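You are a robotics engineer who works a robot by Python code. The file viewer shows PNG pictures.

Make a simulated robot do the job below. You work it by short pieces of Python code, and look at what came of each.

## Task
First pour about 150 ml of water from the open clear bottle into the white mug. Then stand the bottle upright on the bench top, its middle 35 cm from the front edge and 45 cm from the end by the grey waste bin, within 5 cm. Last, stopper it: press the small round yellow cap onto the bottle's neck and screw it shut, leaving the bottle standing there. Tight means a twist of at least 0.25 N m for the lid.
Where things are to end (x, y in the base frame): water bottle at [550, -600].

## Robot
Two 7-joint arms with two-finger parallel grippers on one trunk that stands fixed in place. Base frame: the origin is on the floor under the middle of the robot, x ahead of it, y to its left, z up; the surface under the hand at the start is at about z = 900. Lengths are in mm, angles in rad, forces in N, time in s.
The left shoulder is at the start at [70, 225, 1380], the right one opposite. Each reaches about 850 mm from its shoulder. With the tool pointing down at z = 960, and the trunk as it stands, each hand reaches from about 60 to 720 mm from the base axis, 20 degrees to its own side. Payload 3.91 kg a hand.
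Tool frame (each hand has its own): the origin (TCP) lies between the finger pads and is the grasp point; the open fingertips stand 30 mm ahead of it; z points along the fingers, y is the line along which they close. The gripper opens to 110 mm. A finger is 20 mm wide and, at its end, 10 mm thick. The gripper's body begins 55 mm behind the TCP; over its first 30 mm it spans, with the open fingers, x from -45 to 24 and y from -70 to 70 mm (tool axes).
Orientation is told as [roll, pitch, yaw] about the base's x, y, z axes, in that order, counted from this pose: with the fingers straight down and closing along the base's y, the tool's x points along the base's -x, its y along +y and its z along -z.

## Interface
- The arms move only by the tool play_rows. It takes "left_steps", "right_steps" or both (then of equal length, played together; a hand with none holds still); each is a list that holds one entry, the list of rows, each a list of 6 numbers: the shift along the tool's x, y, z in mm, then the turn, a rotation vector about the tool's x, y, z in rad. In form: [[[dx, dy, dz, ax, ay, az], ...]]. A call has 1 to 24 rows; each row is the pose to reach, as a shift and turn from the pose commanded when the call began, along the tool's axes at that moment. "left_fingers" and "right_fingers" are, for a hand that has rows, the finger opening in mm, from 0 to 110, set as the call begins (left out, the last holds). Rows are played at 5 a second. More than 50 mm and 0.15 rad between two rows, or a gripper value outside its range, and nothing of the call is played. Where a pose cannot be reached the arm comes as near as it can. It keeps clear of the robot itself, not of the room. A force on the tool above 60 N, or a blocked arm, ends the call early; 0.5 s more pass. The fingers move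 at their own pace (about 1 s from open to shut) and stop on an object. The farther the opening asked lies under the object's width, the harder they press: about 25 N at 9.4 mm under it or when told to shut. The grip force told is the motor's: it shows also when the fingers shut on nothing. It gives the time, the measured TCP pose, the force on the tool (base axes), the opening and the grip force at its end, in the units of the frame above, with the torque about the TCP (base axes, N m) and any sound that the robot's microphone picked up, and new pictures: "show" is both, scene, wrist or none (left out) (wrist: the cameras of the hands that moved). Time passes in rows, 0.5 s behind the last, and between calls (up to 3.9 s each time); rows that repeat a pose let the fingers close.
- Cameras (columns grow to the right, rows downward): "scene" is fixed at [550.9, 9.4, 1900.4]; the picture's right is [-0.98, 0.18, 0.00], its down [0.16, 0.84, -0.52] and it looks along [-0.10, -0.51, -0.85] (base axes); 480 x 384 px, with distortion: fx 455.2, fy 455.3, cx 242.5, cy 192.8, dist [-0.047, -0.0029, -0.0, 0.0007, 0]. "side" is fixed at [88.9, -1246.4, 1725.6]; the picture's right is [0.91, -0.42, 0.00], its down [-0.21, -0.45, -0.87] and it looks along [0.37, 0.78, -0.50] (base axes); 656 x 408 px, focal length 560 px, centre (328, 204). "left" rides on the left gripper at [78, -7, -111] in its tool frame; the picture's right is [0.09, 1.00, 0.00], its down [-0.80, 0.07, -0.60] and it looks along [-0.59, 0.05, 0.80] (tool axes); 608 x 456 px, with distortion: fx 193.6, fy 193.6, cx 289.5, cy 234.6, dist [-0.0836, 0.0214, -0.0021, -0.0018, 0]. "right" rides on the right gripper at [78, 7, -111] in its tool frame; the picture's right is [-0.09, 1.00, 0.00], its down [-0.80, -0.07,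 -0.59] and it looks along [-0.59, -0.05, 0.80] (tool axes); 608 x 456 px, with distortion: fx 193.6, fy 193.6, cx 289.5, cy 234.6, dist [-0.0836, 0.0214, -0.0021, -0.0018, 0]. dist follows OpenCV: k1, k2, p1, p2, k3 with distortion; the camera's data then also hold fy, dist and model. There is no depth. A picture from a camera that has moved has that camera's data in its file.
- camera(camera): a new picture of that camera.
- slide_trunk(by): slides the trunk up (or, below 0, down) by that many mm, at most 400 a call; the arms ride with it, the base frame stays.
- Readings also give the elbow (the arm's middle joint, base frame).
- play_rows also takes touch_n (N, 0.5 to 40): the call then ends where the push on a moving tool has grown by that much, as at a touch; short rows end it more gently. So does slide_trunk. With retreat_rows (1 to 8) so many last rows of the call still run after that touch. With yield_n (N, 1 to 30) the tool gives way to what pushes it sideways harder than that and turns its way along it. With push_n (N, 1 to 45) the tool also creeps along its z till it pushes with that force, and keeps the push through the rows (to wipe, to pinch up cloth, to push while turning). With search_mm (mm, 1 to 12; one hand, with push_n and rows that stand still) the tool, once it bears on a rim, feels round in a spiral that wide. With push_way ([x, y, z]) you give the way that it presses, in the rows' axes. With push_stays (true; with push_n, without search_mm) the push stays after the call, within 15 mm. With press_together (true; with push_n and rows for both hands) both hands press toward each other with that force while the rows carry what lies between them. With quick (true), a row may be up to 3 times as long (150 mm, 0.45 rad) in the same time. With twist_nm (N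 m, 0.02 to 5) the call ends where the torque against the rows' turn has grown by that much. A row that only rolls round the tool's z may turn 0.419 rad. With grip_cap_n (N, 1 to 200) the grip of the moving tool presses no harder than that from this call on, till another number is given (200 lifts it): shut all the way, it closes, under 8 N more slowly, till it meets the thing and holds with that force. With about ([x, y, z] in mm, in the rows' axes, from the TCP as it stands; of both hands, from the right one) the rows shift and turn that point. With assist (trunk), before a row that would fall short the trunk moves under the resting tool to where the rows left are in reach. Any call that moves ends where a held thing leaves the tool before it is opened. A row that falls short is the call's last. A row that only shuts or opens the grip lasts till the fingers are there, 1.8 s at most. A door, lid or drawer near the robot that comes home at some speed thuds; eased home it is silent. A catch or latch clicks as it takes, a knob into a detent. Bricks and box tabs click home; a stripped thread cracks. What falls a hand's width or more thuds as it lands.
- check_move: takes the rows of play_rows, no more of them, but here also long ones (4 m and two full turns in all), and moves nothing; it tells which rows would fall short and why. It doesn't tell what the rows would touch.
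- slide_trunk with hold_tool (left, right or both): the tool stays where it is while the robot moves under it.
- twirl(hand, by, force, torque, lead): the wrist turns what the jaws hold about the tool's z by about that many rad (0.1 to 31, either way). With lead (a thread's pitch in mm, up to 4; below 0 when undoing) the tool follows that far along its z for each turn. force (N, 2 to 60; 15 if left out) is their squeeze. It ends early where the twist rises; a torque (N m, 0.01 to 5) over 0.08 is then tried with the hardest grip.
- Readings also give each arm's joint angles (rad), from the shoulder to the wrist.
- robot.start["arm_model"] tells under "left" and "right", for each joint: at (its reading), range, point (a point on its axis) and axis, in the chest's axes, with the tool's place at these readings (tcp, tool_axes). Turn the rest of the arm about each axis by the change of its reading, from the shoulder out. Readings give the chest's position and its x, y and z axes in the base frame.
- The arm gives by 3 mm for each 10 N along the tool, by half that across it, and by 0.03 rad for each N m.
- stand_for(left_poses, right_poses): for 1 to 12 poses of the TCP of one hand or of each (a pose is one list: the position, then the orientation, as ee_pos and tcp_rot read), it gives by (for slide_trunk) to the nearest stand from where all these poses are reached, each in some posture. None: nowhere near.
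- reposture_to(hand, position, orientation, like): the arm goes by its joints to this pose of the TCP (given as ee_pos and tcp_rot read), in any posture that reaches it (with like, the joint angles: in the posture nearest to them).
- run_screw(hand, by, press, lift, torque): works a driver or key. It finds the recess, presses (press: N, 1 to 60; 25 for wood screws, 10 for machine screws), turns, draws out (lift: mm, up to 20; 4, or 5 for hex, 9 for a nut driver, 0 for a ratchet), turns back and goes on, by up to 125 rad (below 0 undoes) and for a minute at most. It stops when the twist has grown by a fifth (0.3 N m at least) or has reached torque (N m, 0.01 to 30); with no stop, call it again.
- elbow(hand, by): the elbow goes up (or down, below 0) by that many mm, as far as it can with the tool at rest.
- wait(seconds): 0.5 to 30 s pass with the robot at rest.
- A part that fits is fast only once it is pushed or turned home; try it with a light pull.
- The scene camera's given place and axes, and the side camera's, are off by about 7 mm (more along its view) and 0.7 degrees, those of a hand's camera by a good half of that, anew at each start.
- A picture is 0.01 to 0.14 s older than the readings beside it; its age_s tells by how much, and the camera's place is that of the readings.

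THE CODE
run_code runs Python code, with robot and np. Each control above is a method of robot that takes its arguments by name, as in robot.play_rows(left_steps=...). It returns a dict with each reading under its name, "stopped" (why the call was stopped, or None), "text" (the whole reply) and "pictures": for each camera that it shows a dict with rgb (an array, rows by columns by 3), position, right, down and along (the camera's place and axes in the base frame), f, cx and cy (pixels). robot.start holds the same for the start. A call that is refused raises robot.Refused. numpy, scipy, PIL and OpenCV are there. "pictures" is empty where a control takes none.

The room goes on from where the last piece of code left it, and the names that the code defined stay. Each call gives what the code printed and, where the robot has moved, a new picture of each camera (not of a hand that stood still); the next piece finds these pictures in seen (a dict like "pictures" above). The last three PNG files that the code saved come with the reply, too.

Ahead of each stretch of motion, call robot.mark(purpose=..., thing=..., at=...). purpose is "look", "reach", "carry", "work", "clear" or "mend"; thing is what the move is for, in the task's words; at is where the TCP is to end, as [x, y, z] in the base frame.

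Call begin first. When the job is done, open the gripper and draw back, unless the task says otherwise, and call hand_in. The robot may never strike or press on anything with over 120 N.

Request:
begin()

```text
The code runs in /workdir/runs/start0.
t: 0.0
left_ee_pos: [443.1, -28.4, 1321.5]
left_tcp_rot: [0.003, 0.001, -0.001]
left_wrist_force: [-1.1, 0.8, 0.0]
left_torque: [0.02, 0.03, -0.01]
left_opening: 110.1
left_grasp_force: 0.0
left_joint angles: [2.307, 0.091, -1.819, 1.506, -1.461, 0.738, 2.936]
left_elbow: [297.3, 232.6, 1578.0]
right_ee_pos: [293.1, -335.0, 1270.6]
right_tcp_rot: [0.001, 0.0, -0.001]
right_wrist_force: [0.2, -0.4, -1.0]
right_torque: [-0.01, -0.01, 0.0]
right_opening: 110.0
right_grasp_force: 0.1
right_joint angles: [0.374, 2.201, 0.033, 2.433, -1.351, 0.709, 2.402]
right_elbow: [24.8, -467.8, 1551.9]
trunk travel left (down, up): [-875.0, 65.0]
chest position: [4.7, -2.4, 1380.6]
chest axes: [[1.0, 0.0004, -0.0029], [-0.0004, 1.0, 0.0017], [0.0029, -0.0017, 1.0]]
at 0 s; pictures: scene, right, left, side
```

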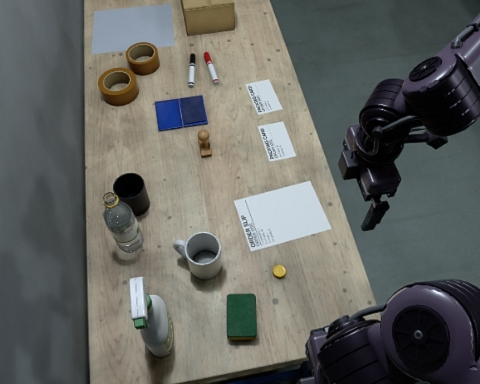

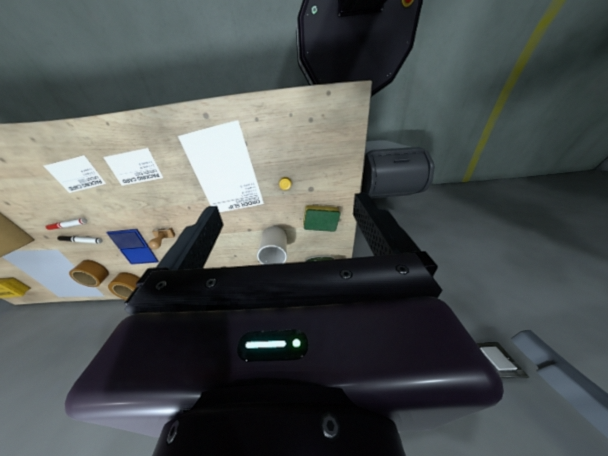

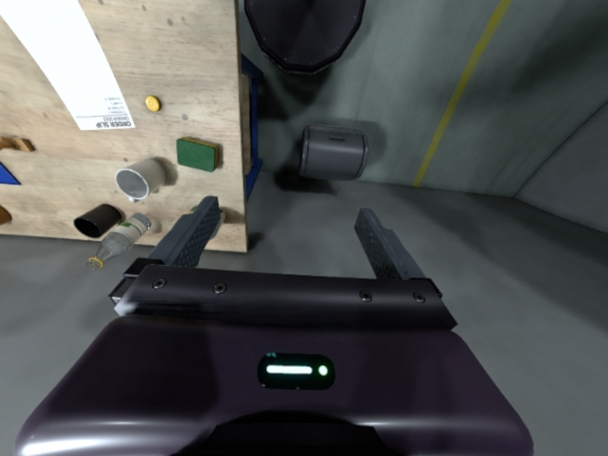

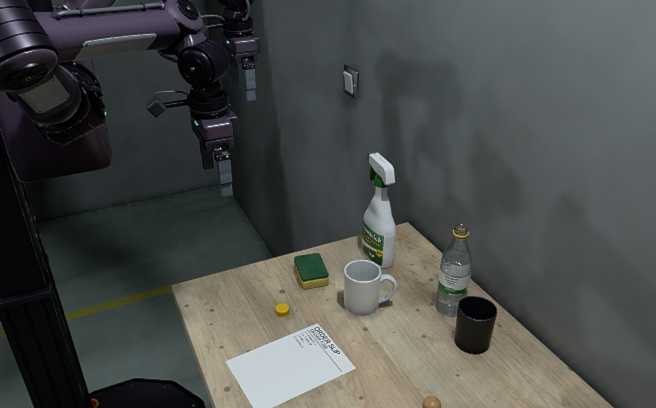

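```python
import numpy as np, cv2, json
from PIL import Image
S=robot.start
print(S.keys())
for k,v in S.items():
    if k not in('pictures','text'): print(k,v)
for k,p in S['pictures'].items():
    print(k,{a:(b if a!='rgb' else b.shape) for a,b in p.items()})
def save(img,name,crop=None,s=3):
    im=Image.fromarray(img)
    if crop: im=im.crop(crop)
    im=im.resize((int(im.width*s),int(im.height*s)),Image.LANCZOS); im.save(name)
P=S['pictures']
save(P['scene']['rgb'],'a.png',(70,150,370,384),4)
save(P['side']['rgb'],'b.png',(250,130,530,380),4)
save(P['left']['rgb'],'c.png',(40,60,280,290),4)
import os;print(os.getcwd(),os.listdir('.'))
```

```text
dict_keys(['stopped', 'text', 't', 'left_ee_pos', 'left_tcp_rot', 'left_wrist_force', 'left_torque', 'left_opening', 'left_grasp_force', 'left_joint angles', 'left_elbow', 'right_ee_pos', 'right_tcp_rot', 'right_wrist_force', 'right_torque', 'right_opening', 'right_grasp_force', 'right_joint angles', 'right_elbow', 'trunk travel left (down, up)', 'chest position', 'chest axes', 'pictures', 'arm_model'])
stopped None
t 0.0
left_ee_pos [443.1, -28.4, 1321.5]
left_tcp_rot [0.003, 0.001, -0.001]
left_wrist_force [-1.1, 0.8, 0.0]
left_torque [0.02, 0.03, -0.01]
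left_opening 110.1
left_grasp_force 0.0
left_joint angles [2.307, 0.091, -1.819, 1.506, -1.461, 0.738, 2.936]
left_elbow [297.3, 232.6, 1578.0]
right_ee_pos [293.1, -335.0, 1270.6]
right_tcp_rot [0.001, 0.0, -0.001]
right_wrist_force [0.2, -0.4, -1.0]
right_torque [-0.01, -0.01, 0.0]
right_opening 110.0
right_grasp_force 0.1
right_joint angles [0.374, 2.201, 0.033, 2.433, -1.351, 0.709, 2.402]
right_elbow [24.8, -467.8, 1551.9]
trunk travel left (down, up) [-875.0, 65.0]
chest position [4.7, -2.4, 1380.6]
chest axes [[1.0, 0.0004, -0.0029], [-0.0004, 1.0, 0.0017], [0.0029, -0.0017, 1.0]]
arm_model {'left': {'at': [2.3068, 0.09076, -1.81881, 1.50692, -1.46049, 0.73915, 2.93529], 'range': [[-1.15192, 2.96706], [-0.40143, 2.56563], [-2.56563, 2.56563], [0.03491, 2.51327], [-1.46608, 1.46608], [-2.00713, 2.00713], [-3.00197, 3.00197]], 'point': [[65.9, 157.4, 0.1], [65.9, 227.4, 0.0], [132.2, 235.6, 60.3], [291.4, 235.6, 198.7], [384.7, -34.3, 190.2], [434.4, -24.1, 135.0], [434.7, -24.2, 80.0]], 'axis': [[0.0, -1.0, 0.0017], [-0.6735, 0.0013, 0.7392], [-0.7362, -0.0917, -0.6706], [0.6364, 0.2432, -0.732], [-0.72, -0.1532, -0.6769], [-0.205, 0.9787, -0.0034], [-0.005, 0.0025, 1.0]], 'slides': [False, False, False, False, False, False, False], 'tcp': [435.4, -24.6, -55.0], 'tool_axes': [[-1.0, -0.0003, -0.005], [-0.0002, 1.0, -0.0025], [0.005, -0.0025, -1.0]]}, 'right': {'at': [0.37298, 2.20173, 0.03264, 2.43247, -1.35158, 0.70913, 2.4014], 'range': [[-1.15192, 2.96706], [-0.40143, 2.56563], [-2.56563, 2.56563], [0.03491, 2.51327], [-1.46608, 1.46608], [-2.00713, 2.00713], [-3.00197, 3.00197]], 'point': [[65.9, -152.6, 0.7], [65.9, -222.6, 0.8], [46.4, -295.2, 50.3], [19.4, -464.2, 173.6], [248.1, -296.2, 140.4], [284.4, -329.3, 83.7], [284.7, -329.4, 28.7]], 'axis': [[0.0, -1.0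, 0.0017], [-0.9302, -0.0006, -0.3671], [-0.2165, -0.8065, 0.5501], [-0.3266, 0.5908, 0.7377], [0.5573, -0.51, 0.6552], [0.6741, 0.7386, 0.0016], [0.0051, -0.0025, -1.0]], 'slides': [False, False, False, False, False, False, False], 'tcp': [285.4, -329.8, -106.3], 'tool_axes': [[-1.0, -0.0004, -0.0051], [-0.0004, 1.0, -0.0025], [0.0051, -0.0025, -1.0]]}}
scene {'position': array([ 550.9,    9.4, 1900.4]), 'right': array([-0.983 ,  0.1837,  0.    ]), 'down': array([ 0.1565,  0.8376, -0.5234]), 'along': array([-0.0961, -0.5144, -0.8521]), 'f': 455.2, 'cx': 242.5, 'cy': 192.8, 'fy': 455.3, 'dist': array([-0.047 , -0.0029, -0.    ,  0.0007,  0.    ]), 'model': 'radial', 'age_s': 0.051, 'rgb': (384, 480, 3)}
right {'position': array([ 216. , -326.8, 1383.6]), 'right': array([8.800e-02, 9.961e-01, 5.000e-04]), 'down': array([ 0.8023, -0.0711,  0.5926]), 'along': array([ 0.5903, -0.0517, -0.8055]), 'f': 193.6, 'cx': 289.5, 'cy': 234.6, 'fy': 193.6, 'dist': array([-0.0836,  0.0214, -0.0021, -0.0018,  0.    ]), 'model': 'radial', 'age_s': 0.039, 'rgb': (456, 608, 3)}
left {'position': array([ 365.3,  -35.2, 1432.7]), 'right': array([-0.0891,  0.9961,  0.0011]), 'down': array([0.8016, 0.0711, 0.5937]), 'along': array([ 0.5911,  0.0538, -0.8048]), 'f': 193.6, 'cx': 289.5, 'cy': 234.6, 'fy': 193.6, 'dist': array([-0.0836,  0.0214, -0.0021, -0.0018,  0.    ]), 'model': 'radial', 'age_s': 0.055, 'rgb': (456, 608, 3)}
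side {'position': array([   88.9, -1246.4,  1725.6]), 'right': array([ 0.9066, -0.422 ,  0.    ]), 'down': array([-0.2113, -0.4539, -0.8656]), 'along': array([ 0.3653,  0.7848, -0.5007]), 'f': 560.5, 'cx': 328.0, 'cy': 204.0, 'age_s': 0.046, 'rgb': (408, 656, 3)}
/workdir/runs/start0 ['now.json', '.link', '.new', 'a.png', '.mark', 'c.png', '.shown', 'printed.txt', 'pics', 'b.png']
at 0 s; pictures: a.png, b.png, c.png
```

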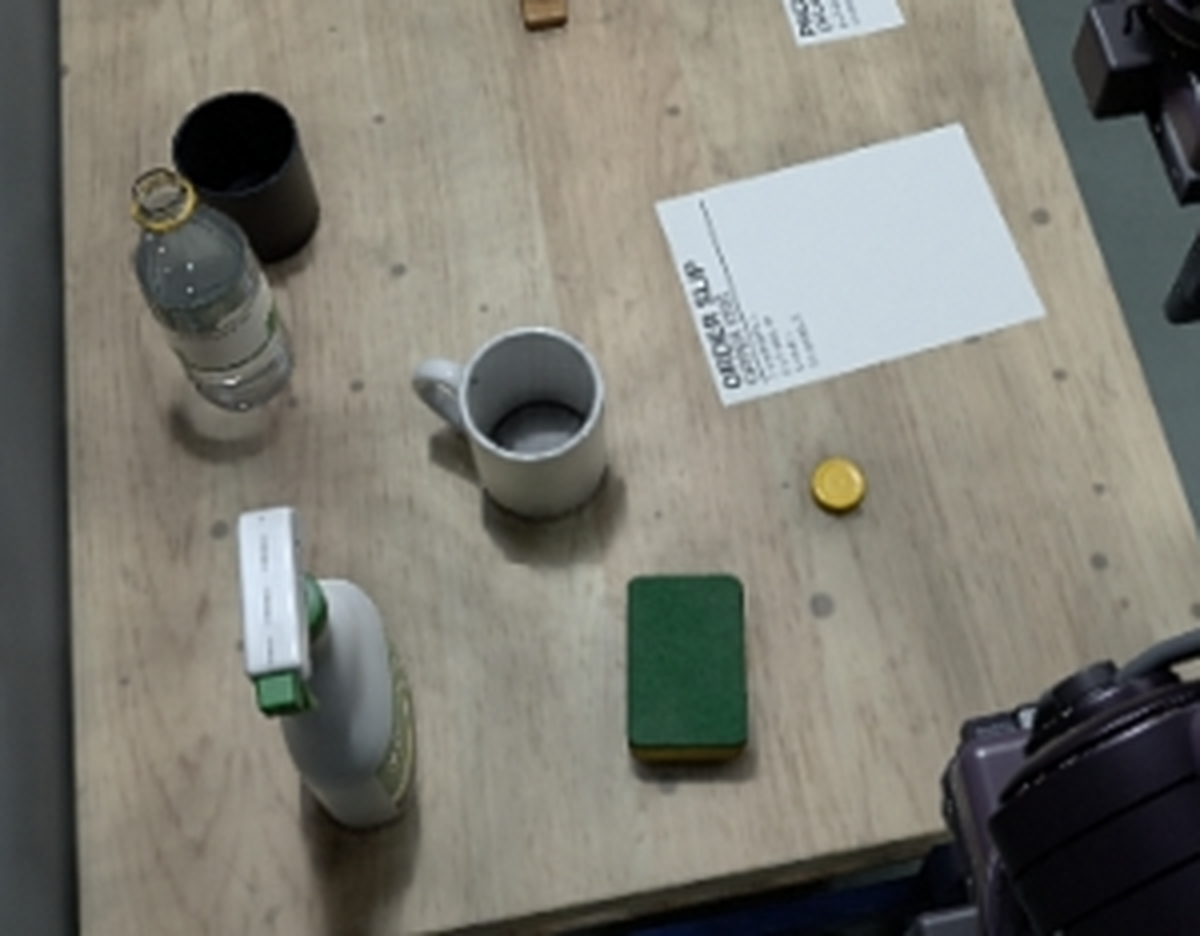

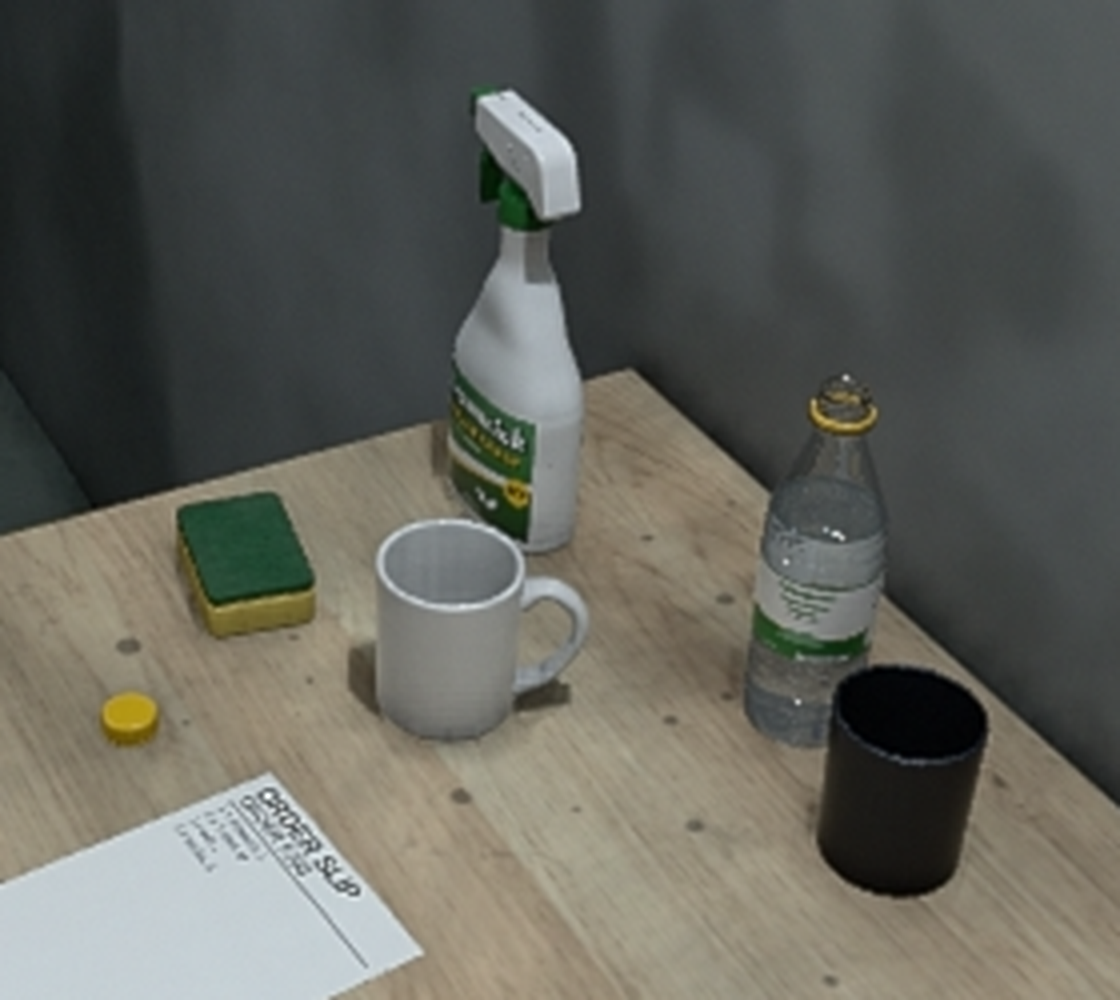

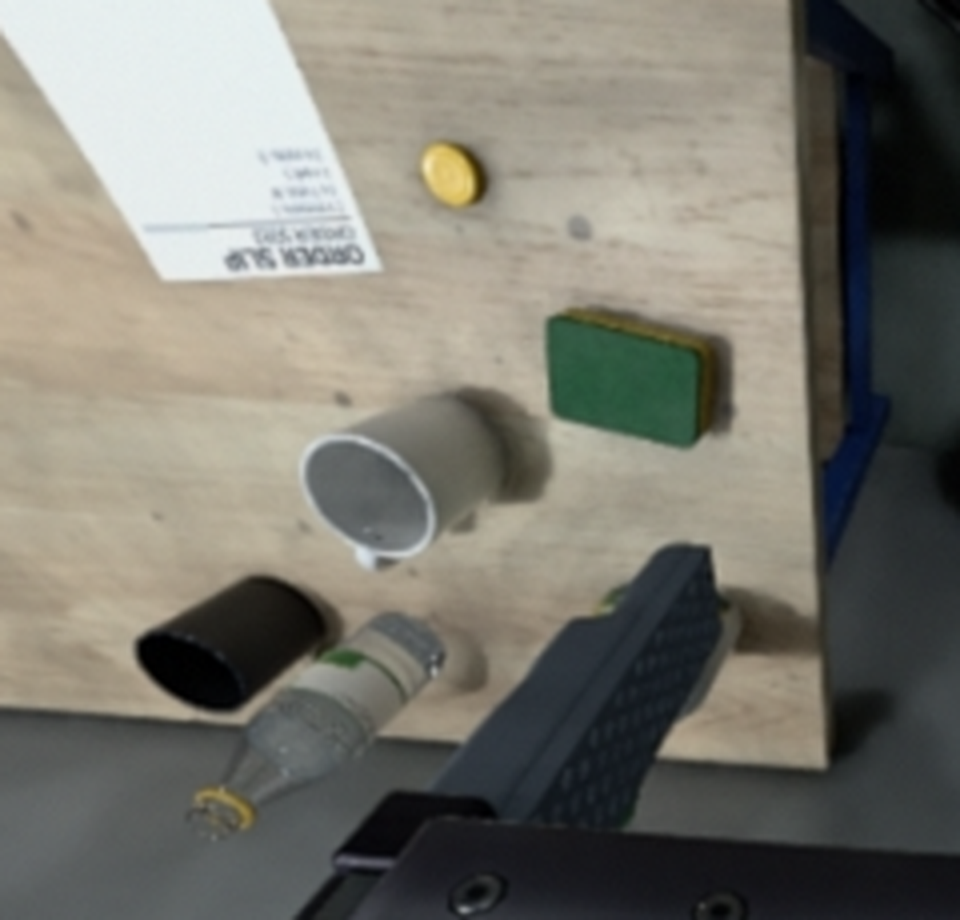

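```python
from scipy.spatial.transform import Rotation as Rot
from scipy.optimize import least_squares
def Kd(c):
    K=np.array([[c['f'],0,c['cx']],[0,c.get('fy',c['f']),c['cy']],[0,0,1.]])
    d=np.array(c['dist'],float) if 'dist' in c and c['dist'] is not None else np.zeros(5)
    return K,d
def Rc(c):
    M=np.array([c['right'],c['down'],c['along']],float).T
    U,s,Vt=np.linalg.svd(M); return U@Vt
def proj(c,X):
    X=np.atleast_2d(np.array(X,float)); K,d=Kd(c)
    Y=(X-c['position'])@Rc(c)
    x=Y[:,0]/Y[:,2]; y=Y[:,1]/Y[:,2]; r2=x*x+y*y
    k=1+d[0]*r2+d[1]*r2**2+d[4]*r2**3
    xd=x*k+2*d[2]*x*y+d[3]*(r2+2*x*x); yd=y*k+d[2]*(r2+2*y*y)+2*d[3]*x*y
    return np.stack([K[0,0]*xd+K[0,2],K[1,1]*yd+K[1,2]],1)
def ray(c,uv):
    K,d=Kd(c)
    p=cv2.undistortPointsIter(np.array([[uv]],float),K,d,None,None,(3,100,1e-9))[0,0]
    v=Rc(c)@np.array([p[0],p[1],1]); return v/np.linalg.norm(v)
def onz(c,uv,z):
    v=ray(c,uv); return c['position']+v*(z-c['position'][2])/v[2]
def tri(obs):
    A=np.zeros((3,3));b=np.zeros(3)
    for c,uv in obs:
        v=ray(c,uv);M=np.eye(3)-np.outer(v,v);A+=M;b+=M@c['position']
    X=np.linalg.solve(A,b)
    return X,[np.round(proj(c,X)[0]-uv,1) for c,uv in obs]
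from PIL import ImageDraw
def grid(img,name,crop,s=6,step=10,pts=None,lines=None,gain=1.0,gl=True):
    if gain!=1: img=np.clip(255*(img/255.)**(1/gain),0,255).astype(np.uint8)
    im=Image.fromarray(img).crop(crop); im=im.resize((im.width*s,im.height*s),Image.BICUBIC)
    d=ImageDraw.Draw(im)
    f=lambda u,v:((u-crop[0]+.5)*s,(v-crop[1]+.5)*s)
    for u in range((crop[0]//step+1)*step,crop[2],step):
        x=f(u,0)[0]; d.line([(x,0),(x,8)],fill=(255,255,0)); d.text((x+2,8),str(u),fill=(255,255,0))
    for v in range((crop[1]//step+1)*step,crop[3],step):
        y=f(0,v)[1]; d.line([(0,y),(8,y)],fill=(255,255,0)); d.text((10,y-4),str(v),fill=(255,255,0))
    if gl:
      for u in range((crop[0]//step+1)*step,crop[2],step):
        for v in range((crop[1]//step+1)*step,crop[3],step):
            x,y=f(u,v); d.ellipse([x-1,y-1,x+1,y+1],fill=(255,0,255))
    if pts is not None:
        for u,v in pts:
            x,y=f(u,v); d.ellipse([x-1.5,y-1.5,x+1.5,y+1.5],fill=(255,0,0))
    if lines is not None:
        for L in lines: d.line([f(u,v) for u,v in L],fill=(255,0,0))
    im.save(name)
np.set_printoptions(precision=3,suppress=True,linewidth=150)
save(P['scene']['rgb'],'a.png',None,3)
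save(P['side']['rgb'],'b.png',(150,130,656,408),3)
save(P['right']['rgb'],'c.png',(0,50,450,320),3)
```

```text
at 0 s; pictures: a.png, b.png, c.png
```

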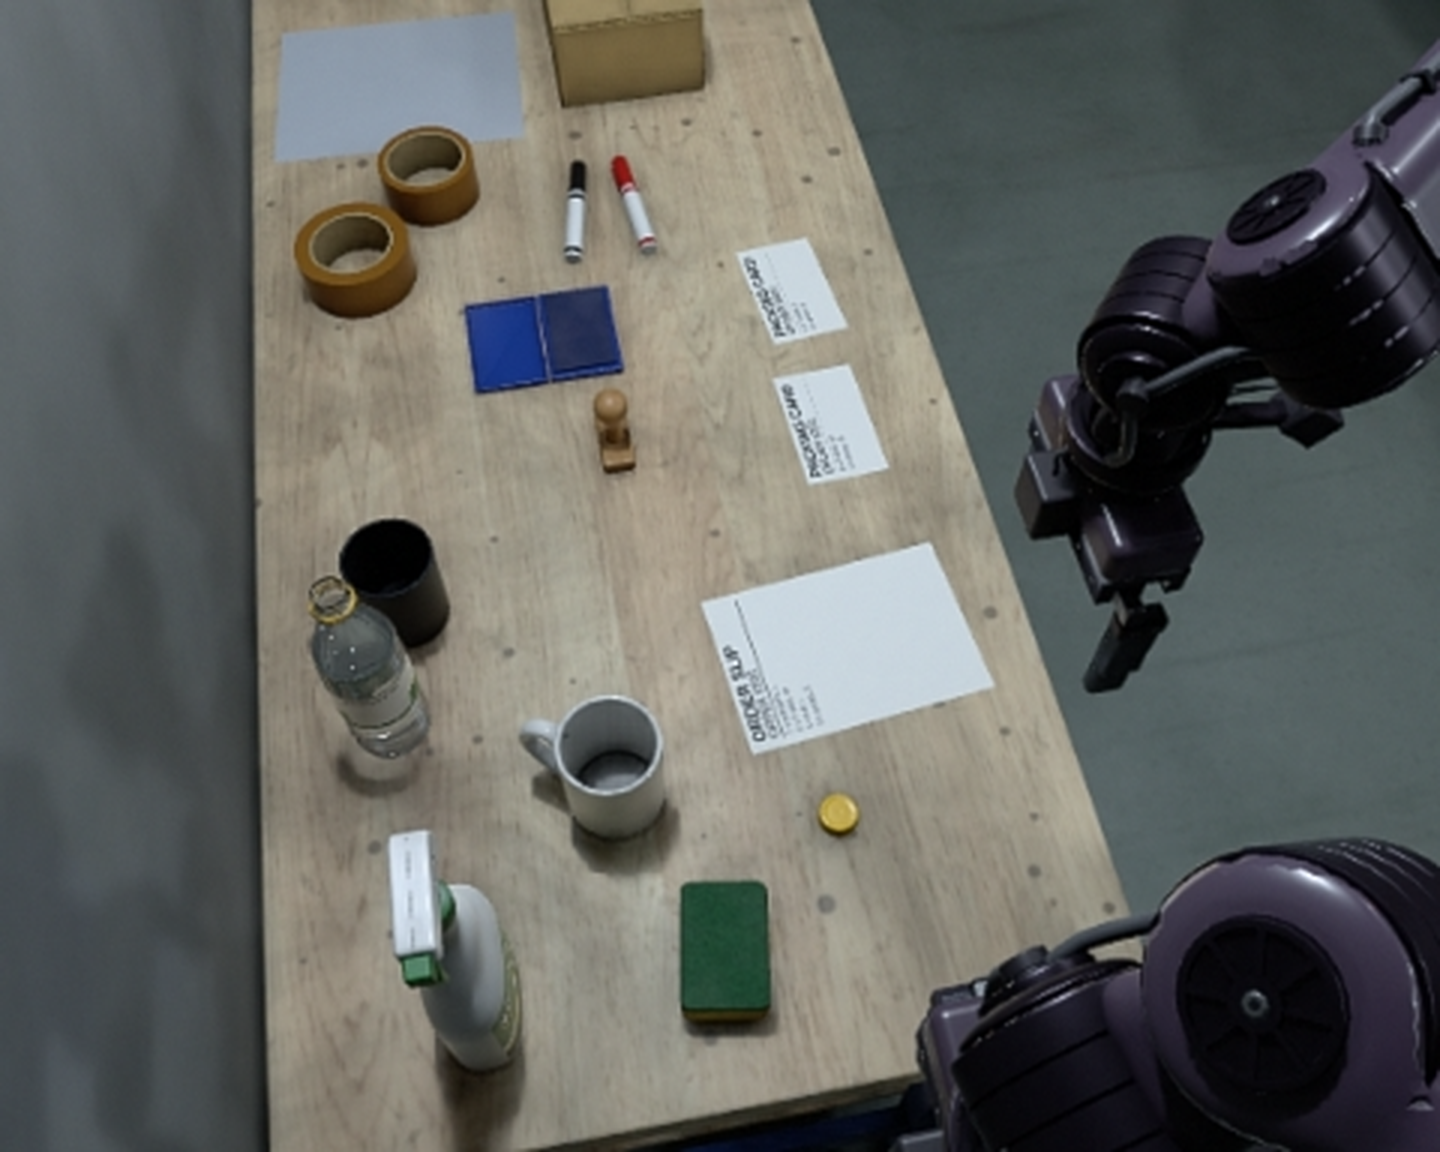

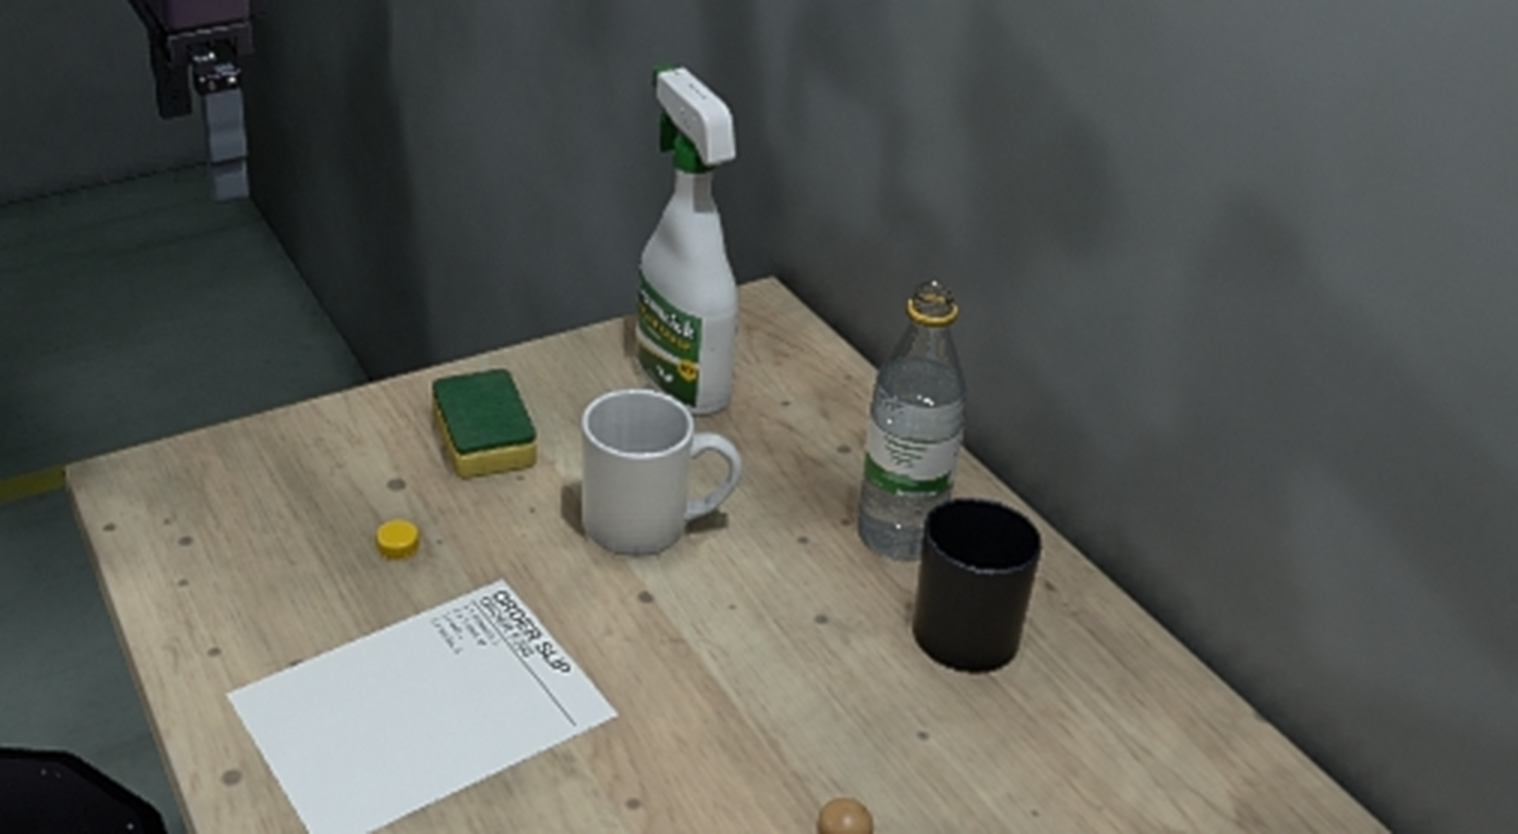

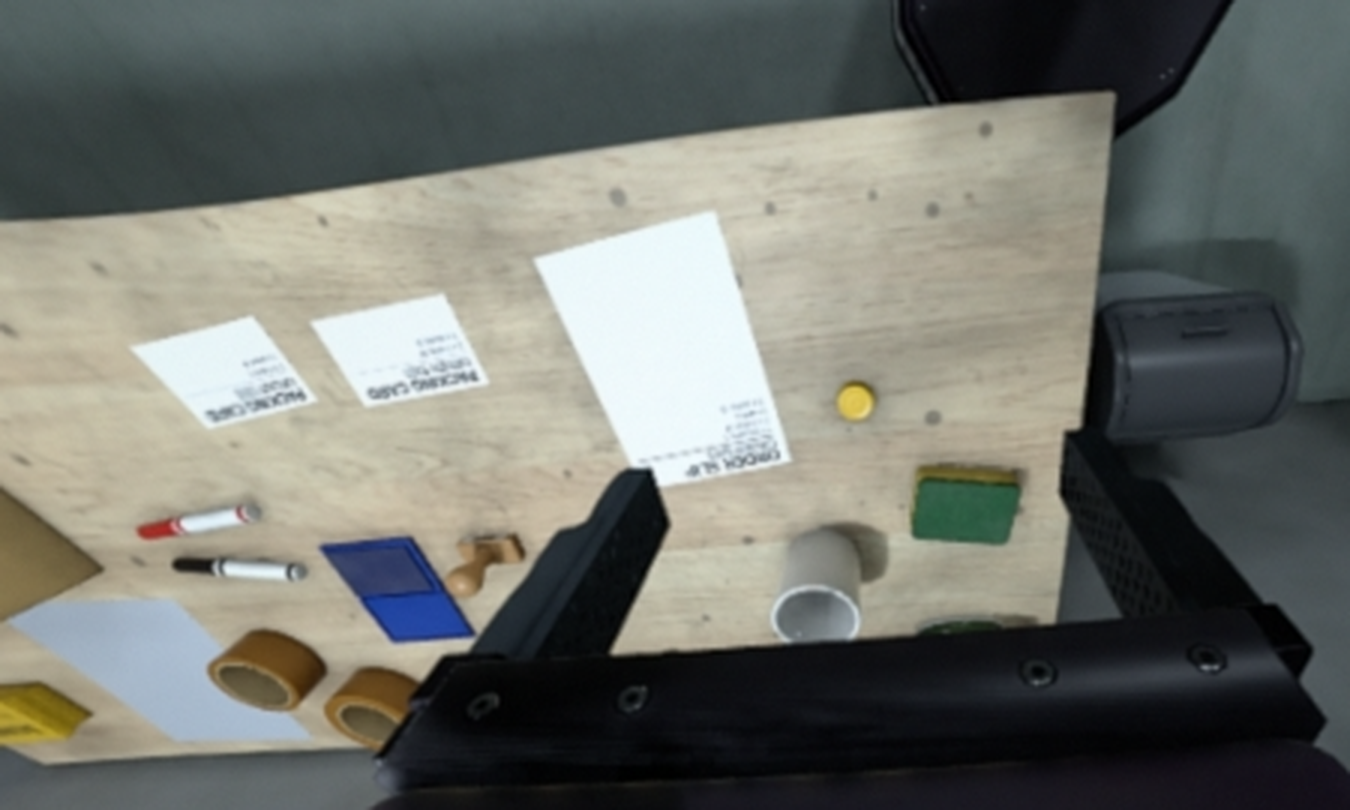

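```python
conv={'scene':lambda x,y:(x/3-.5,y/3-.5),'side':lambda x,y:(x/3-.5+150,y/3-.5+130),'right':lambda x,y:(x/3-.5,y/3-.5+50),'left':lambda x,y:(x/4-.5+40,y/4-.5+60)}
F={
'A':dict(scene=(752,754),side=(502,579),right=(790,461),left=(382,269)),
'B':dict(scene=(701,603),side=(617,714),left=(163,280)),
'C':dict(scene=(931,543),right=(534,259)),
'D':dict(scene=(994,686),side=(227,695),right=(715,211)),
's1':dict(scene=(826,903),side=(397,484),right=(933,417),left=(580,227)),
's2':dict(scene=(990,612),side=(231,777),right=(618,197)),
's3':dict(scene=(1005,731),side=(214,652),right=(770,208)),
's4':dict(scene=(1034,817),side=(183,582),right=(873,195)),
's5':dict(scene=(1034,871),side=(185,540),right=(932,210)),
's6':dict(scene=(1108,907),side=(109,527),right=(985,130)),
's7':dict(scene=(508,652),side=(821,619),left=(305,525)),
's8':dict(scene=(476,739),side=(803,540),left=(413,573)),
's9':dict(side=(645,597),right=(748,540),left=(342,398)),
's10':dict(scene=(374,847),side=(843,449)),
's11':dict(scene=(494,539),side=(922,735),left=(158,516),right=(705,618)),
's12':dict(scene=(714,533),side=(633,803),right=(568,472),left=(20,218)),
'c1':dict(scene=(773,378),right=(366,406)),'c2':dict(scene=(849,365),right=(310,322)),'c3':dict(scene=(888,468),right=(443,293)),'c4':dict(scene=(809,484),right=(489,384)),
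'd1':dict(scene=(737,253),right=(210,428)),'d2':dict(scene=(807,238),right=(131,347)),'d3':dict(scene=(848,327),right=(252,316)),'d4':dict(scene=(776,344),right=(317,401)),
'T1':dict(side=(66,467),right=(1114,92)),'T2':dict(side=(774,277),left=(828,768)),
}
OBS={k:{c:np.array(conv[c](*p)) for c,p in v.items()} for k,v in F.items()}
for k,v in OBS.items():
    X,r=tri([(P[c],p) for c,p in v.items()]); print(k,X.round(1),r)
def adj(c,p):
    c=dict(c); R=Rc(c); c['position']=c['position']+R@p[:3]; R2=R@Rot.from_rotvec(p[3:]).as_matrix()
    c['right'],c['down'],c['along']=R2.T; return c
cams=['scene','side','right','left']; names=list(OBS)
sig={'scene':np.r_[5,5,8,[.008]*3],'side':np.r_[5,5,8,[.008]*3],'right':np.r_[2.5,2.5,4,[.005]*3],'left':np.r_[2.5,2.5,4,[.005]*3]}
def res(x):
    r=[];C={}
    for i,c in enumerate(cams):
        p=x[6*i:6*i+6];C[c]=adj(P[c],p);r+=list(p/sig[c])
    z=x[24]; r.append((z-900)/10)
    for j,n in enumerate(names):
        X=np.r_[x[25+2*j:27+2*j],z]
        for c,uv in OBS[n].items(): r+=list((proj(C[c],X)[0]-uv)/0.35)
    return np.array(r)
x0=np.r_[np.zeros(24),900,np.concatenate([tri([(P[c],p) for c,p in OBS[n].items()])[0][:2] for n in names])]
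o=least_squares(res,x0,loss='soft_l1',x_scale='jac')
x=o.x; print(x[:24].reshape(4,6),x[24],np.sqrt(np.mean(res(x)[25:]**2))*.35)
cov=np.linalg.inv(o.jac.T@o.jac);print(np.sqrt(np.diag(cov))[:30])
DC={c:x[6*i:6*i+6] for i,c in enumerate(cams)}
C={c:adj(P[c],DC[c]) for c in cams}
LM={n:np.r_[x[25+2*j:27+2*j],x[24]] for j,n in enumerate(names)}
for n in names: print(n,LM[n].round(1),[(c,(proj(C[c],LM[n])[0]-uv).round(1)) for c,uv in OBS[n].items()])
for a,b in['AB','BC','CD','DA']: print(np.linalg.norm(LM[a]-LM[b]))
grid(P['side']['rgb'],'a.png',(420,215,510,360),8,gain=1.3)
grid(P['scene']['rgb'],'b.png',(90,165,235,290),8,gain=1.3)
grid(P['left']['rgb'],'c.png',(65,145,185,280),8,gain=1.2)
```

```text
A [ 451.1 -418.6  911.1] [array([0.6, 2.9]), array([1.3, 0.6]), array([0.5, 0.1]), array([-3.6, -1. ])]
B [ 467.3 -563.4  909.6] [array([0.2, 2.5]), array([1.2, 0.3]), array([-3.5, -1. ])]
C [ 263.  -584.5  918.9] [array([0.3, 1.1]), array([-1.3,  0.4])]
D [ 245.3 -443.6  913.6] [array([1.1, 1.4]), array([ 1.9, -0.6]), array([-1.8, -0.7])]
s1 [ 420.5 -288.7  911.5] [array([0.7, 3.7]), array([0.9, 0.7]), array([0.5, 0.4]), array([-3.9, -1.2])]
s2 [ 228.8 -510.9  913.3] [array([1.1, 1.4]), array([ 2.1, -0.5]), array([-1.9, -0.7])]
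s3 [ 247.8 -403.4  914.6] [array([1.3, 1.2]), array([ 1.8, -0.5]), array([-1.5, -0.5])]
s4 [ 246.5 -329.3  916.1] [array([1.5, 1. ]), array([ 1.8, -0.5]), array([-1.2, -0.4])]
s5 [ 259.2 -288.   917.3] [array([1.6, 0.7]), array([ 1.9, -0.4]), array([-0.9, -0.4])]
s6 [ 213.2 -250.9  917.5] [array([1.7, 0.7]), array([ 2.2, -0.4]), array([-0.9, -0.9])]
s7 [ 632.9 -545.5  909.9] [array([-0.3,  2.9]), array([0.4, 0.4]), array([-2.9, -0.3])]
s8 [ 666.1 -471.4  911.3] [array([-0.4,  2.9]), array([0.5, 0.1]), array([-2.5, -0.5])]
s9 [ 534.9 -473.5  907.9] [array([0.7, 0.4]), array([ 1.2, -0.1]), array([-1.3, -0.4])]
s10 [ 747.7 -399.6  918. ] [array([0.2, 0.1]), array([ 0.2, -0.1])]
s11 [ 639.3 -625.2  906.7] [array([-1. , 14.6]), array([ -8., -12.]), array([10.2,  1.7]), array([-21.6,   2.1])]
s12 [ 443.  -630.8  908.6] [array([0.6, 2.5]), array([1.1, 0.5]), array([-0.2, -0. ]), array([-3.9, -0.6])]
c1 [ 359.4 -793.8  911.1] [array([-0.1,  1.3]), array([-1.6,  0.1])]
c2 [ 285.7 -797.6  910.9] [array([-0.2,  1. ]), array([-1.4, -0. ])]
c3 [ 278.2 -673.7  910.4] [array([0.1, 1.3]), array([-1.6,  0.2])]
c4 [ 352.3 -666.7  914.9] [array([0.1, 1.2]), array([-1.3,  0.3])]
d1 [ 363.1 -958.   912. ] [array([-0.3,  1.2]), array([-1.9, -0.1])]
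d2 [ 289.4 -968.6  910. ] [array([-0.4,  0.9]), array([-2. , -0.3])]
d3 [ 275.8 -844.4  910.5] [array([-0.2,  0.9]), array([-1.6, -0.2])]
d4 [ 348.9 -832.2  914.8] [array([-0.2,  1. ]), array([-1.4,  0. ])]
T1 [ 196.8 -163.5  915. ] [array([ 1.1, -0.1]), array([ 0.4, -1.5])]
T2 [ 841.2 -148.2  908.4] [array([-0.3,  0.3]), array([-0. ,  0.3])]
[[ -1.485   5.576 -15.29   -0.003  -0.001   0.001]
 [  4.346  -0.213   1.859  -0.004   0.001   0.   ]
 [  0.91   -1.209  -2.976  -0.004   0.001   0.005]
 [ -2.767  -0.403   0.527  -0.001  -0.001  -0.001]] 904.0624276556338 2.676587767821771
[4.131 4.493 5.226 0.004 0.004 0.003 4.654 3.652 6.996 0.002 0.003 0.002 2.275 2.416 3.204 0.004 0.003 0.003 3.262 2.23  3.146 0.003 0.003 0.003
 4.345 2.987 2.691 3.14  3.082 3.067]
A [ 454.3 -418.3  904.1] [('scene', array([ 0.1, -0.1])), ('side', array([0.3, 0.4])), ('right', array([ 0.5, -0. ])), ('left', array([ 0.1, -0.1]))]
B [ 470.1 -564.3  904.1] [('scene', array([ 0. , -0.1])), ('side', array([ 0.1, -0. ])), ('left', array([ 0.2, -0.2]))]
C [ 262.  -587.1  904.1] [('scene', array([-0.4, -0.1])), ('right', array([ 0.1, -0.3]))]
D [ 246.5 -440.9  904.1] [('scene', array([-0.,  0.])), ('side', array([-0. , -0.4])), ('right', array([-0.3, -0. ]))]
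s1 [ 423.7 -287.   904.1] [('scene', array([-0.2,  0.2])), ('side', array([-0.2,  0.2])), ('right', array([0.1, 0.2])), ('left', array([-0.2, -0.1]))]
s2 [ 229.7 -509.1  904.1] [('scene', array([0.1, 0.2])), ('side', array([ 0. , -0.1])), ('right', array([-0.2,  0. ]))]
s3 [ 249.1 -400.   904.1] [('scene', array([ 0., -0.])), ('side', array([-0.1, -0.1])), ('right', array([-0.1,  0.1]))]
s4 [ 247.9 -324.4  904.1] [('scene', array([ 0., -0.])), ('side', array([-0.,  0.])), ('right', array([0. , 0.1]))]
s5 [ 260.9 -282.   904.1] [('scene', array([-0.,  0.])), ('side', array([0.2, 0.2])), ('right', array([ 0.1, -0.1]))]
s6 [ 214.1 -243.9  904.1] [('scene', array([-0. ,  0.1])), ('side', array([0.3, 0.1])), ('right', array([ 0. , -0.2]))]
s7 [ 637.4 -546.6  904.1] [('scene', array([0.1, 0.1])), ('side', array([-0., -0.])), ('left', array([-0.2,  0.2]))]
s8 [ 671.1 -472.2  904.1] [('scene', array([ 0. , -0.1])), ('side', array([ 0.1, -0. ])), ('left', array([ 0.2, -0.2]))]
s9 [ 537.6 -476.7  904.1] [('side', array([0.1, 0.2])), ('right', array([ 0.2, -0.2])), ('left', array([ 0., -0.]))]
s10 [ 757.8 -394.6  904.1] [('scene', array([-0.,  0.])), ('side', array([-0. ,  0.1]))]
s11 [ 638.  -661.6  904.1] [('scene', array([0.1, 0.1])), ('side', array([-0. , -0.2])), ('left', array([ 0. , -0.1])), ('right', array([-31.6,   1.7]))]
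s12 [ 445.4 -632.2  904.1] [('scene', array([ 0.4, -0. ])), ('side', array([-0.1,  0.1])), ('right', array([0.1, 0.3])), ('left', array([-0.1,  0.4]))]
c1 [ 360.  -794.8  904.1] [('scene', array([0. , 0.1])), ('right', array([-0.1,  0.1]))]
c2 [ 285.1 -798.4  904.1] [('scene', array([ 0. , -0.2])), ('right', array([ 0.1, -0. ]))]
c3 [ 277.8 -672.6  904.1] [('scene', array([ 0.2, -0. ])), ('right', array([-0. ,  0.2]))]
c4 [ 353.2 -668.7  904.1] [('scene', array([-0.2, -0.1])), ('right', array([ 0.1, -0.2]))]
d1 [ 363.6 -961.7  904.1] [('scene', array([-0.1,  0.2])), ('right', array([-0.1, -0.1]))]
d2 [ 288.7 -969.9  904.1] [('scene', array([0., 0.])), ('right', array([-0.,  0.]))]
d3 [ 275.1 -845.2  904.1] [('scene', array([ 0. , -0.1])), ('right', array([ 0.1, -0. ]))]
d4 [ 349.2 -837.1  904.1] [('scene', array([-0.2, -0.2])), ('right', array([ 0.2, -0.4]))]
T1 [ 198.7 -157.1  904.1] [('side', array([-0.4, -0.4])), ('right', array([-0.2,  0.1]))]
T2 [ 844.8 -153.1  904.1] [('side', array([-0.1, -0.1])), ('left', array([-0.2,  0.1]))]
146.82978881536624
209.391114818191
146.99879812272272
208.95690379076436
at 0 s; pictures: a.png, b.png, c.png
```

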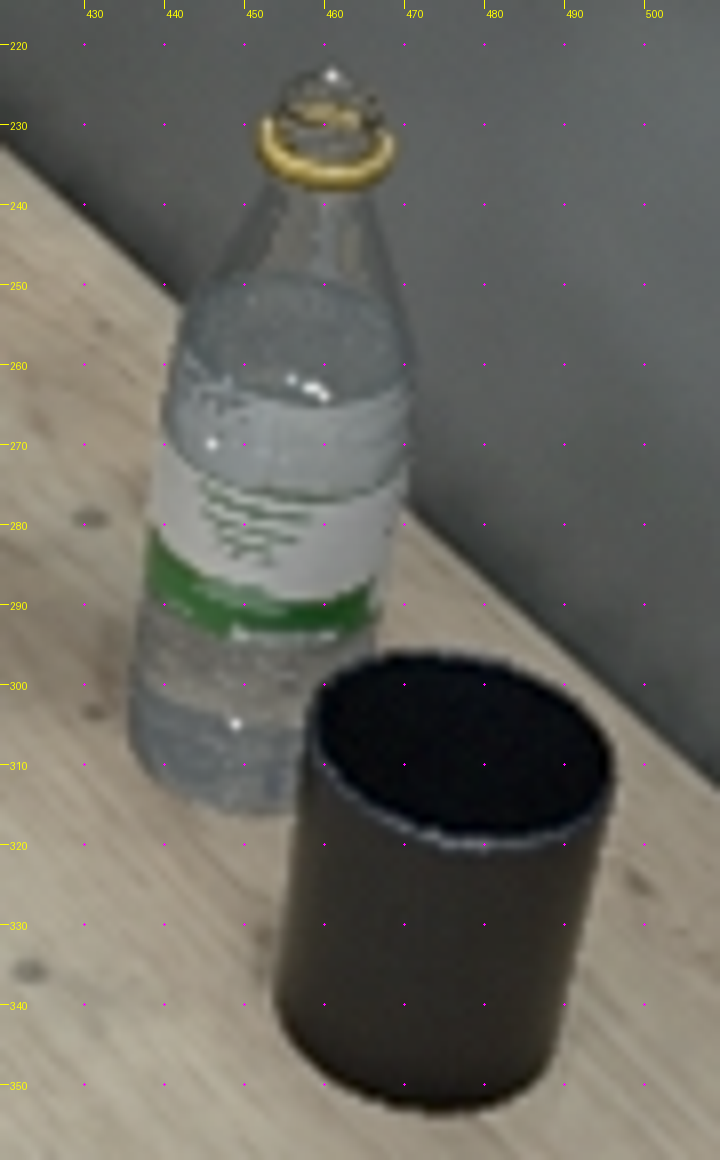

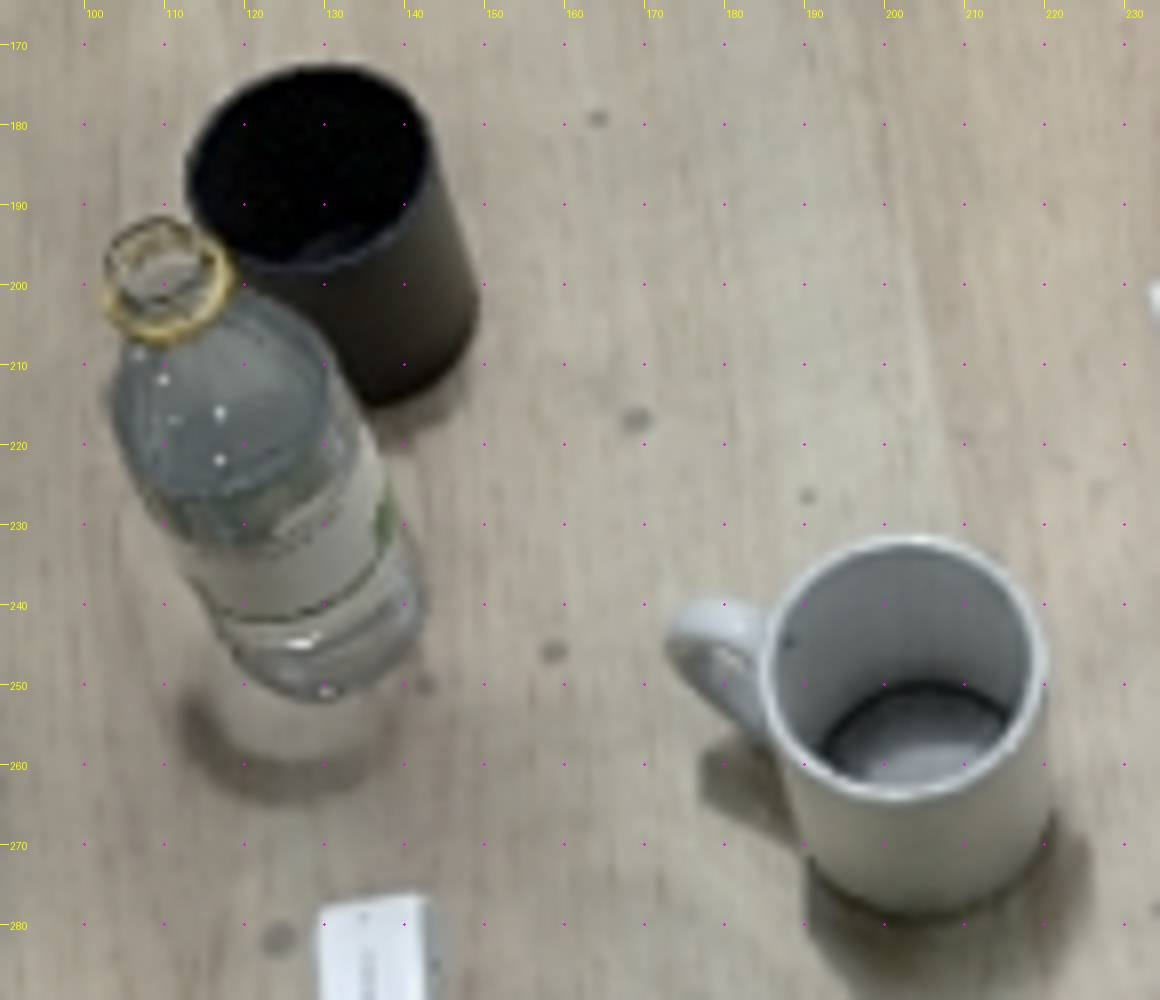

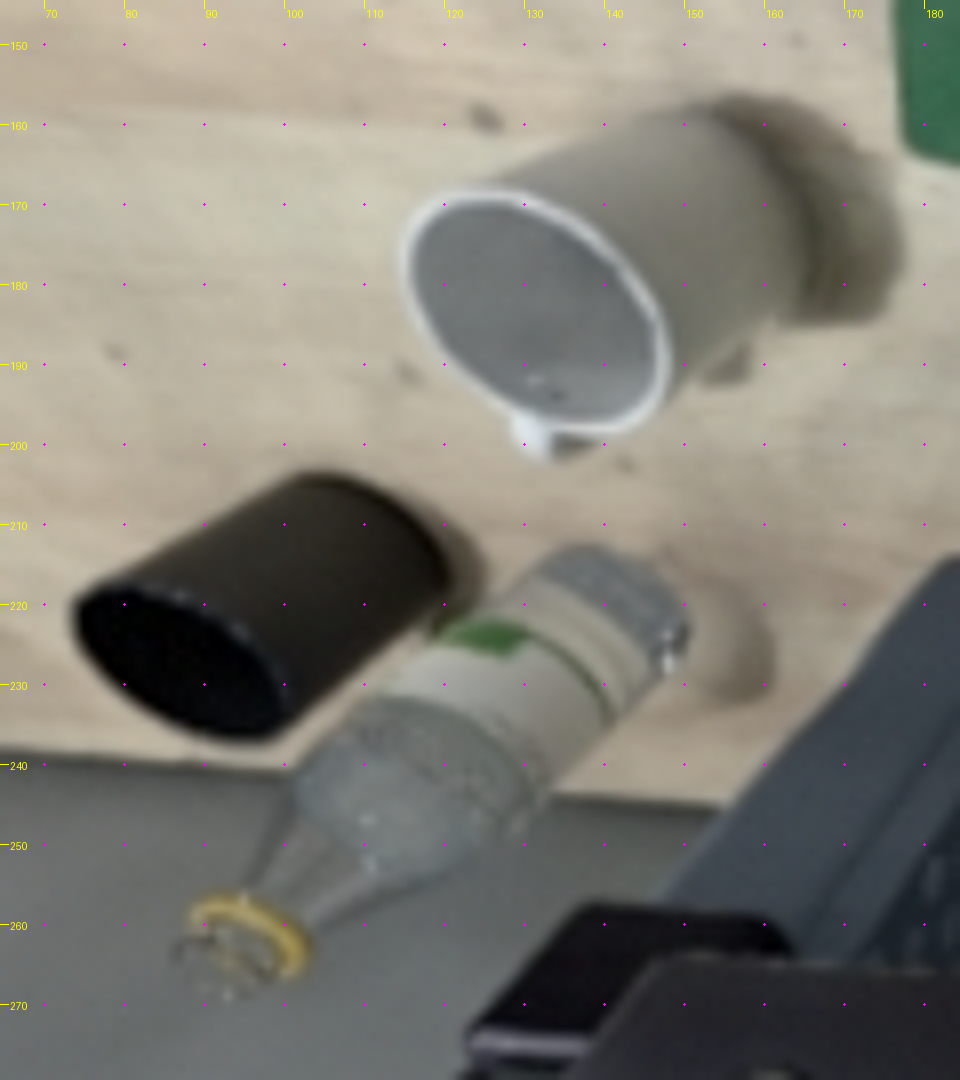

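```python
del OBS['s11']['right']
def res2(x):
    r=list(res(x)); g=lambda n:x[25+2*names.index(n):27+2*names.index(n)]
    r.append((x[24]-900)/2)
    for (a,b),L in zip(['AB','BC','CD','DA'],[148,210,148,210]): r.append((np.linalg.norm(g(a)-g(b))-L)/1.0)
    r+=[(g('T1')[0]-200)/3,(g('T1')[1]+150)/4,(g('T2')[1]+150)/4]
    return np.array(r)
o=least_squares(res2,x,loss='soft_l1',x_scale='jac');x=o.x
print(x[:24].reshape(4,6),x[24])
DC={c:x[6*i:6*i+6] for i,c in enumerate(cams)}
C={c:adj(P[c],DC[c]) for c in cams}
LM={n:np.r_[x[25+2*j:27+2*j],x[24]] for j,n in enumerate(names)}
print(LM['T1'],LM['T2'],LM['A'])
ZT=x[24]
def circ(c,r,n=60,ax=(0,0,1)):
    ax=np.array(ax,float);ax/=np.linalg.norm(ax)
    a=np.cross(ax,[1,0,0]) if abs(ax[0])<.9 else np.cross(ax,[0,1,0]);a/=np.linalg.norm(a);b=np.cross(ax,a)
    t=np.linspace(0,2*np.pi,n)[:,None]; return np.array(c)+r*(np.cos(t)*a+np.sin(t)*b)
print('ring',tri([(C['side'],(460.3,232.3)),(C['scene'],(110.4,200.2)),(C['left'],(95.6,261.5))]))
print('mouth',tri([(C['side'],(460.8,228)),(C['scene'],(109.2,197.2)),(C['left'],(92.8,264.5))]))
print('mug',tri([(C['side'],(362.2,270.4)),(C['scene'],(202.4,247.9)),(C['left'],(131.4,183.2))]))
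print('black',tri([(C['side'],(477,308.2)),(C['scene'],(128,185.3)),(C['left'],(87.5,227.5))]))
print('cap',tri([(C['side'],(282,307.8)),(C['scene'],(279.2,270.4)),(C['left'],(152,103)),(C['right'],(284.7,183.6))]))
print('spray top',tri([(C['side'],(250+548/4,130+140/4)),(C['scene'],(136,279))]), tri([(C['side'],(250+495/4,130+95/4)),(C['scene'],(138.5,317))]))
for nm,uv in [('stamp',(205.5,154)),('pad',(160,130)),('pad2',(207,123)),('spray',(158,340)),('sponge',(241,320)),('tape',(119,92))]: print(nm,onz(C['scene'],uv,ZT))
grid(P['side']['rgb'],'a.png',(265,250,405,325),8,gain=1.0)
grid(P['right']['rgb'],'b.png',(245,165,305,270),8,gain=1.0)
```

```text
[[ -1.642   5.18  -18.177  -0.005  -0.001   0.002]
 [  4.667   0.23   -1.274  -0.005   0.001   0.   ]
 [  1.852  -0.535  -1.237  -0.001   0.002   0.005]
 [ -0.613  -0.409   1.526  -0.001  -0.     -0.   ]] 900.2958945214324
[ 198.741 -154.277  900.296] [ 848.364 -150.997  900.296] [ 455.477 -417.232  900.296]
ring (array([ 739.745, -497.448, 1100.425]), [array([-0.5,  0.1]), array([-0.5, -0.6]), array([ 0.4, -0.1])])
mouth (array([ 739.772, -497.446, 1110.891]), [array([-0.4,  0.1]), array([-0.5, -0.2]), array([-0. , -0.1])])
mug (array([ 567.377, -403.857,  994.904]), [array([-0.6,  0.1]), array([-0.3, -0.6]), array([0.5, 0.3])])
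black (array([ 720.228, -601.797,  989.067]), [array([ 0. , -0.1]), array([ 0.1, -0.3]), array([0.4, 0. ])])
cap (array([ 400.424, -351.428,  910.789]), [array([-0.3,  0. ]), array([-0.3, -0. ]), array([-0. , -0.1]), array([0., 0.])])
spray top (array([ 686.932, -285.602, 1168.675]), [array([-0.6,  0.2]), array([-0.7, -0.2])]) (array([ 688.759, -219.355, 1167.429]), [array([-1. ,  0.3]), array([-1.4, -0.4])])
stamp [ 520.517 -723.317  900.296]
pad [ 636.098 -831.378  900.296]
pad2 [ 500.613 -831.55   900.296]
spray [ 695.133 -245.821  900.296]
sponge [ 508.321 -256.058  900.296]
tape [  745.609 -1002.726   900.296]
at 0 s; pictures: a.png, b.png
```

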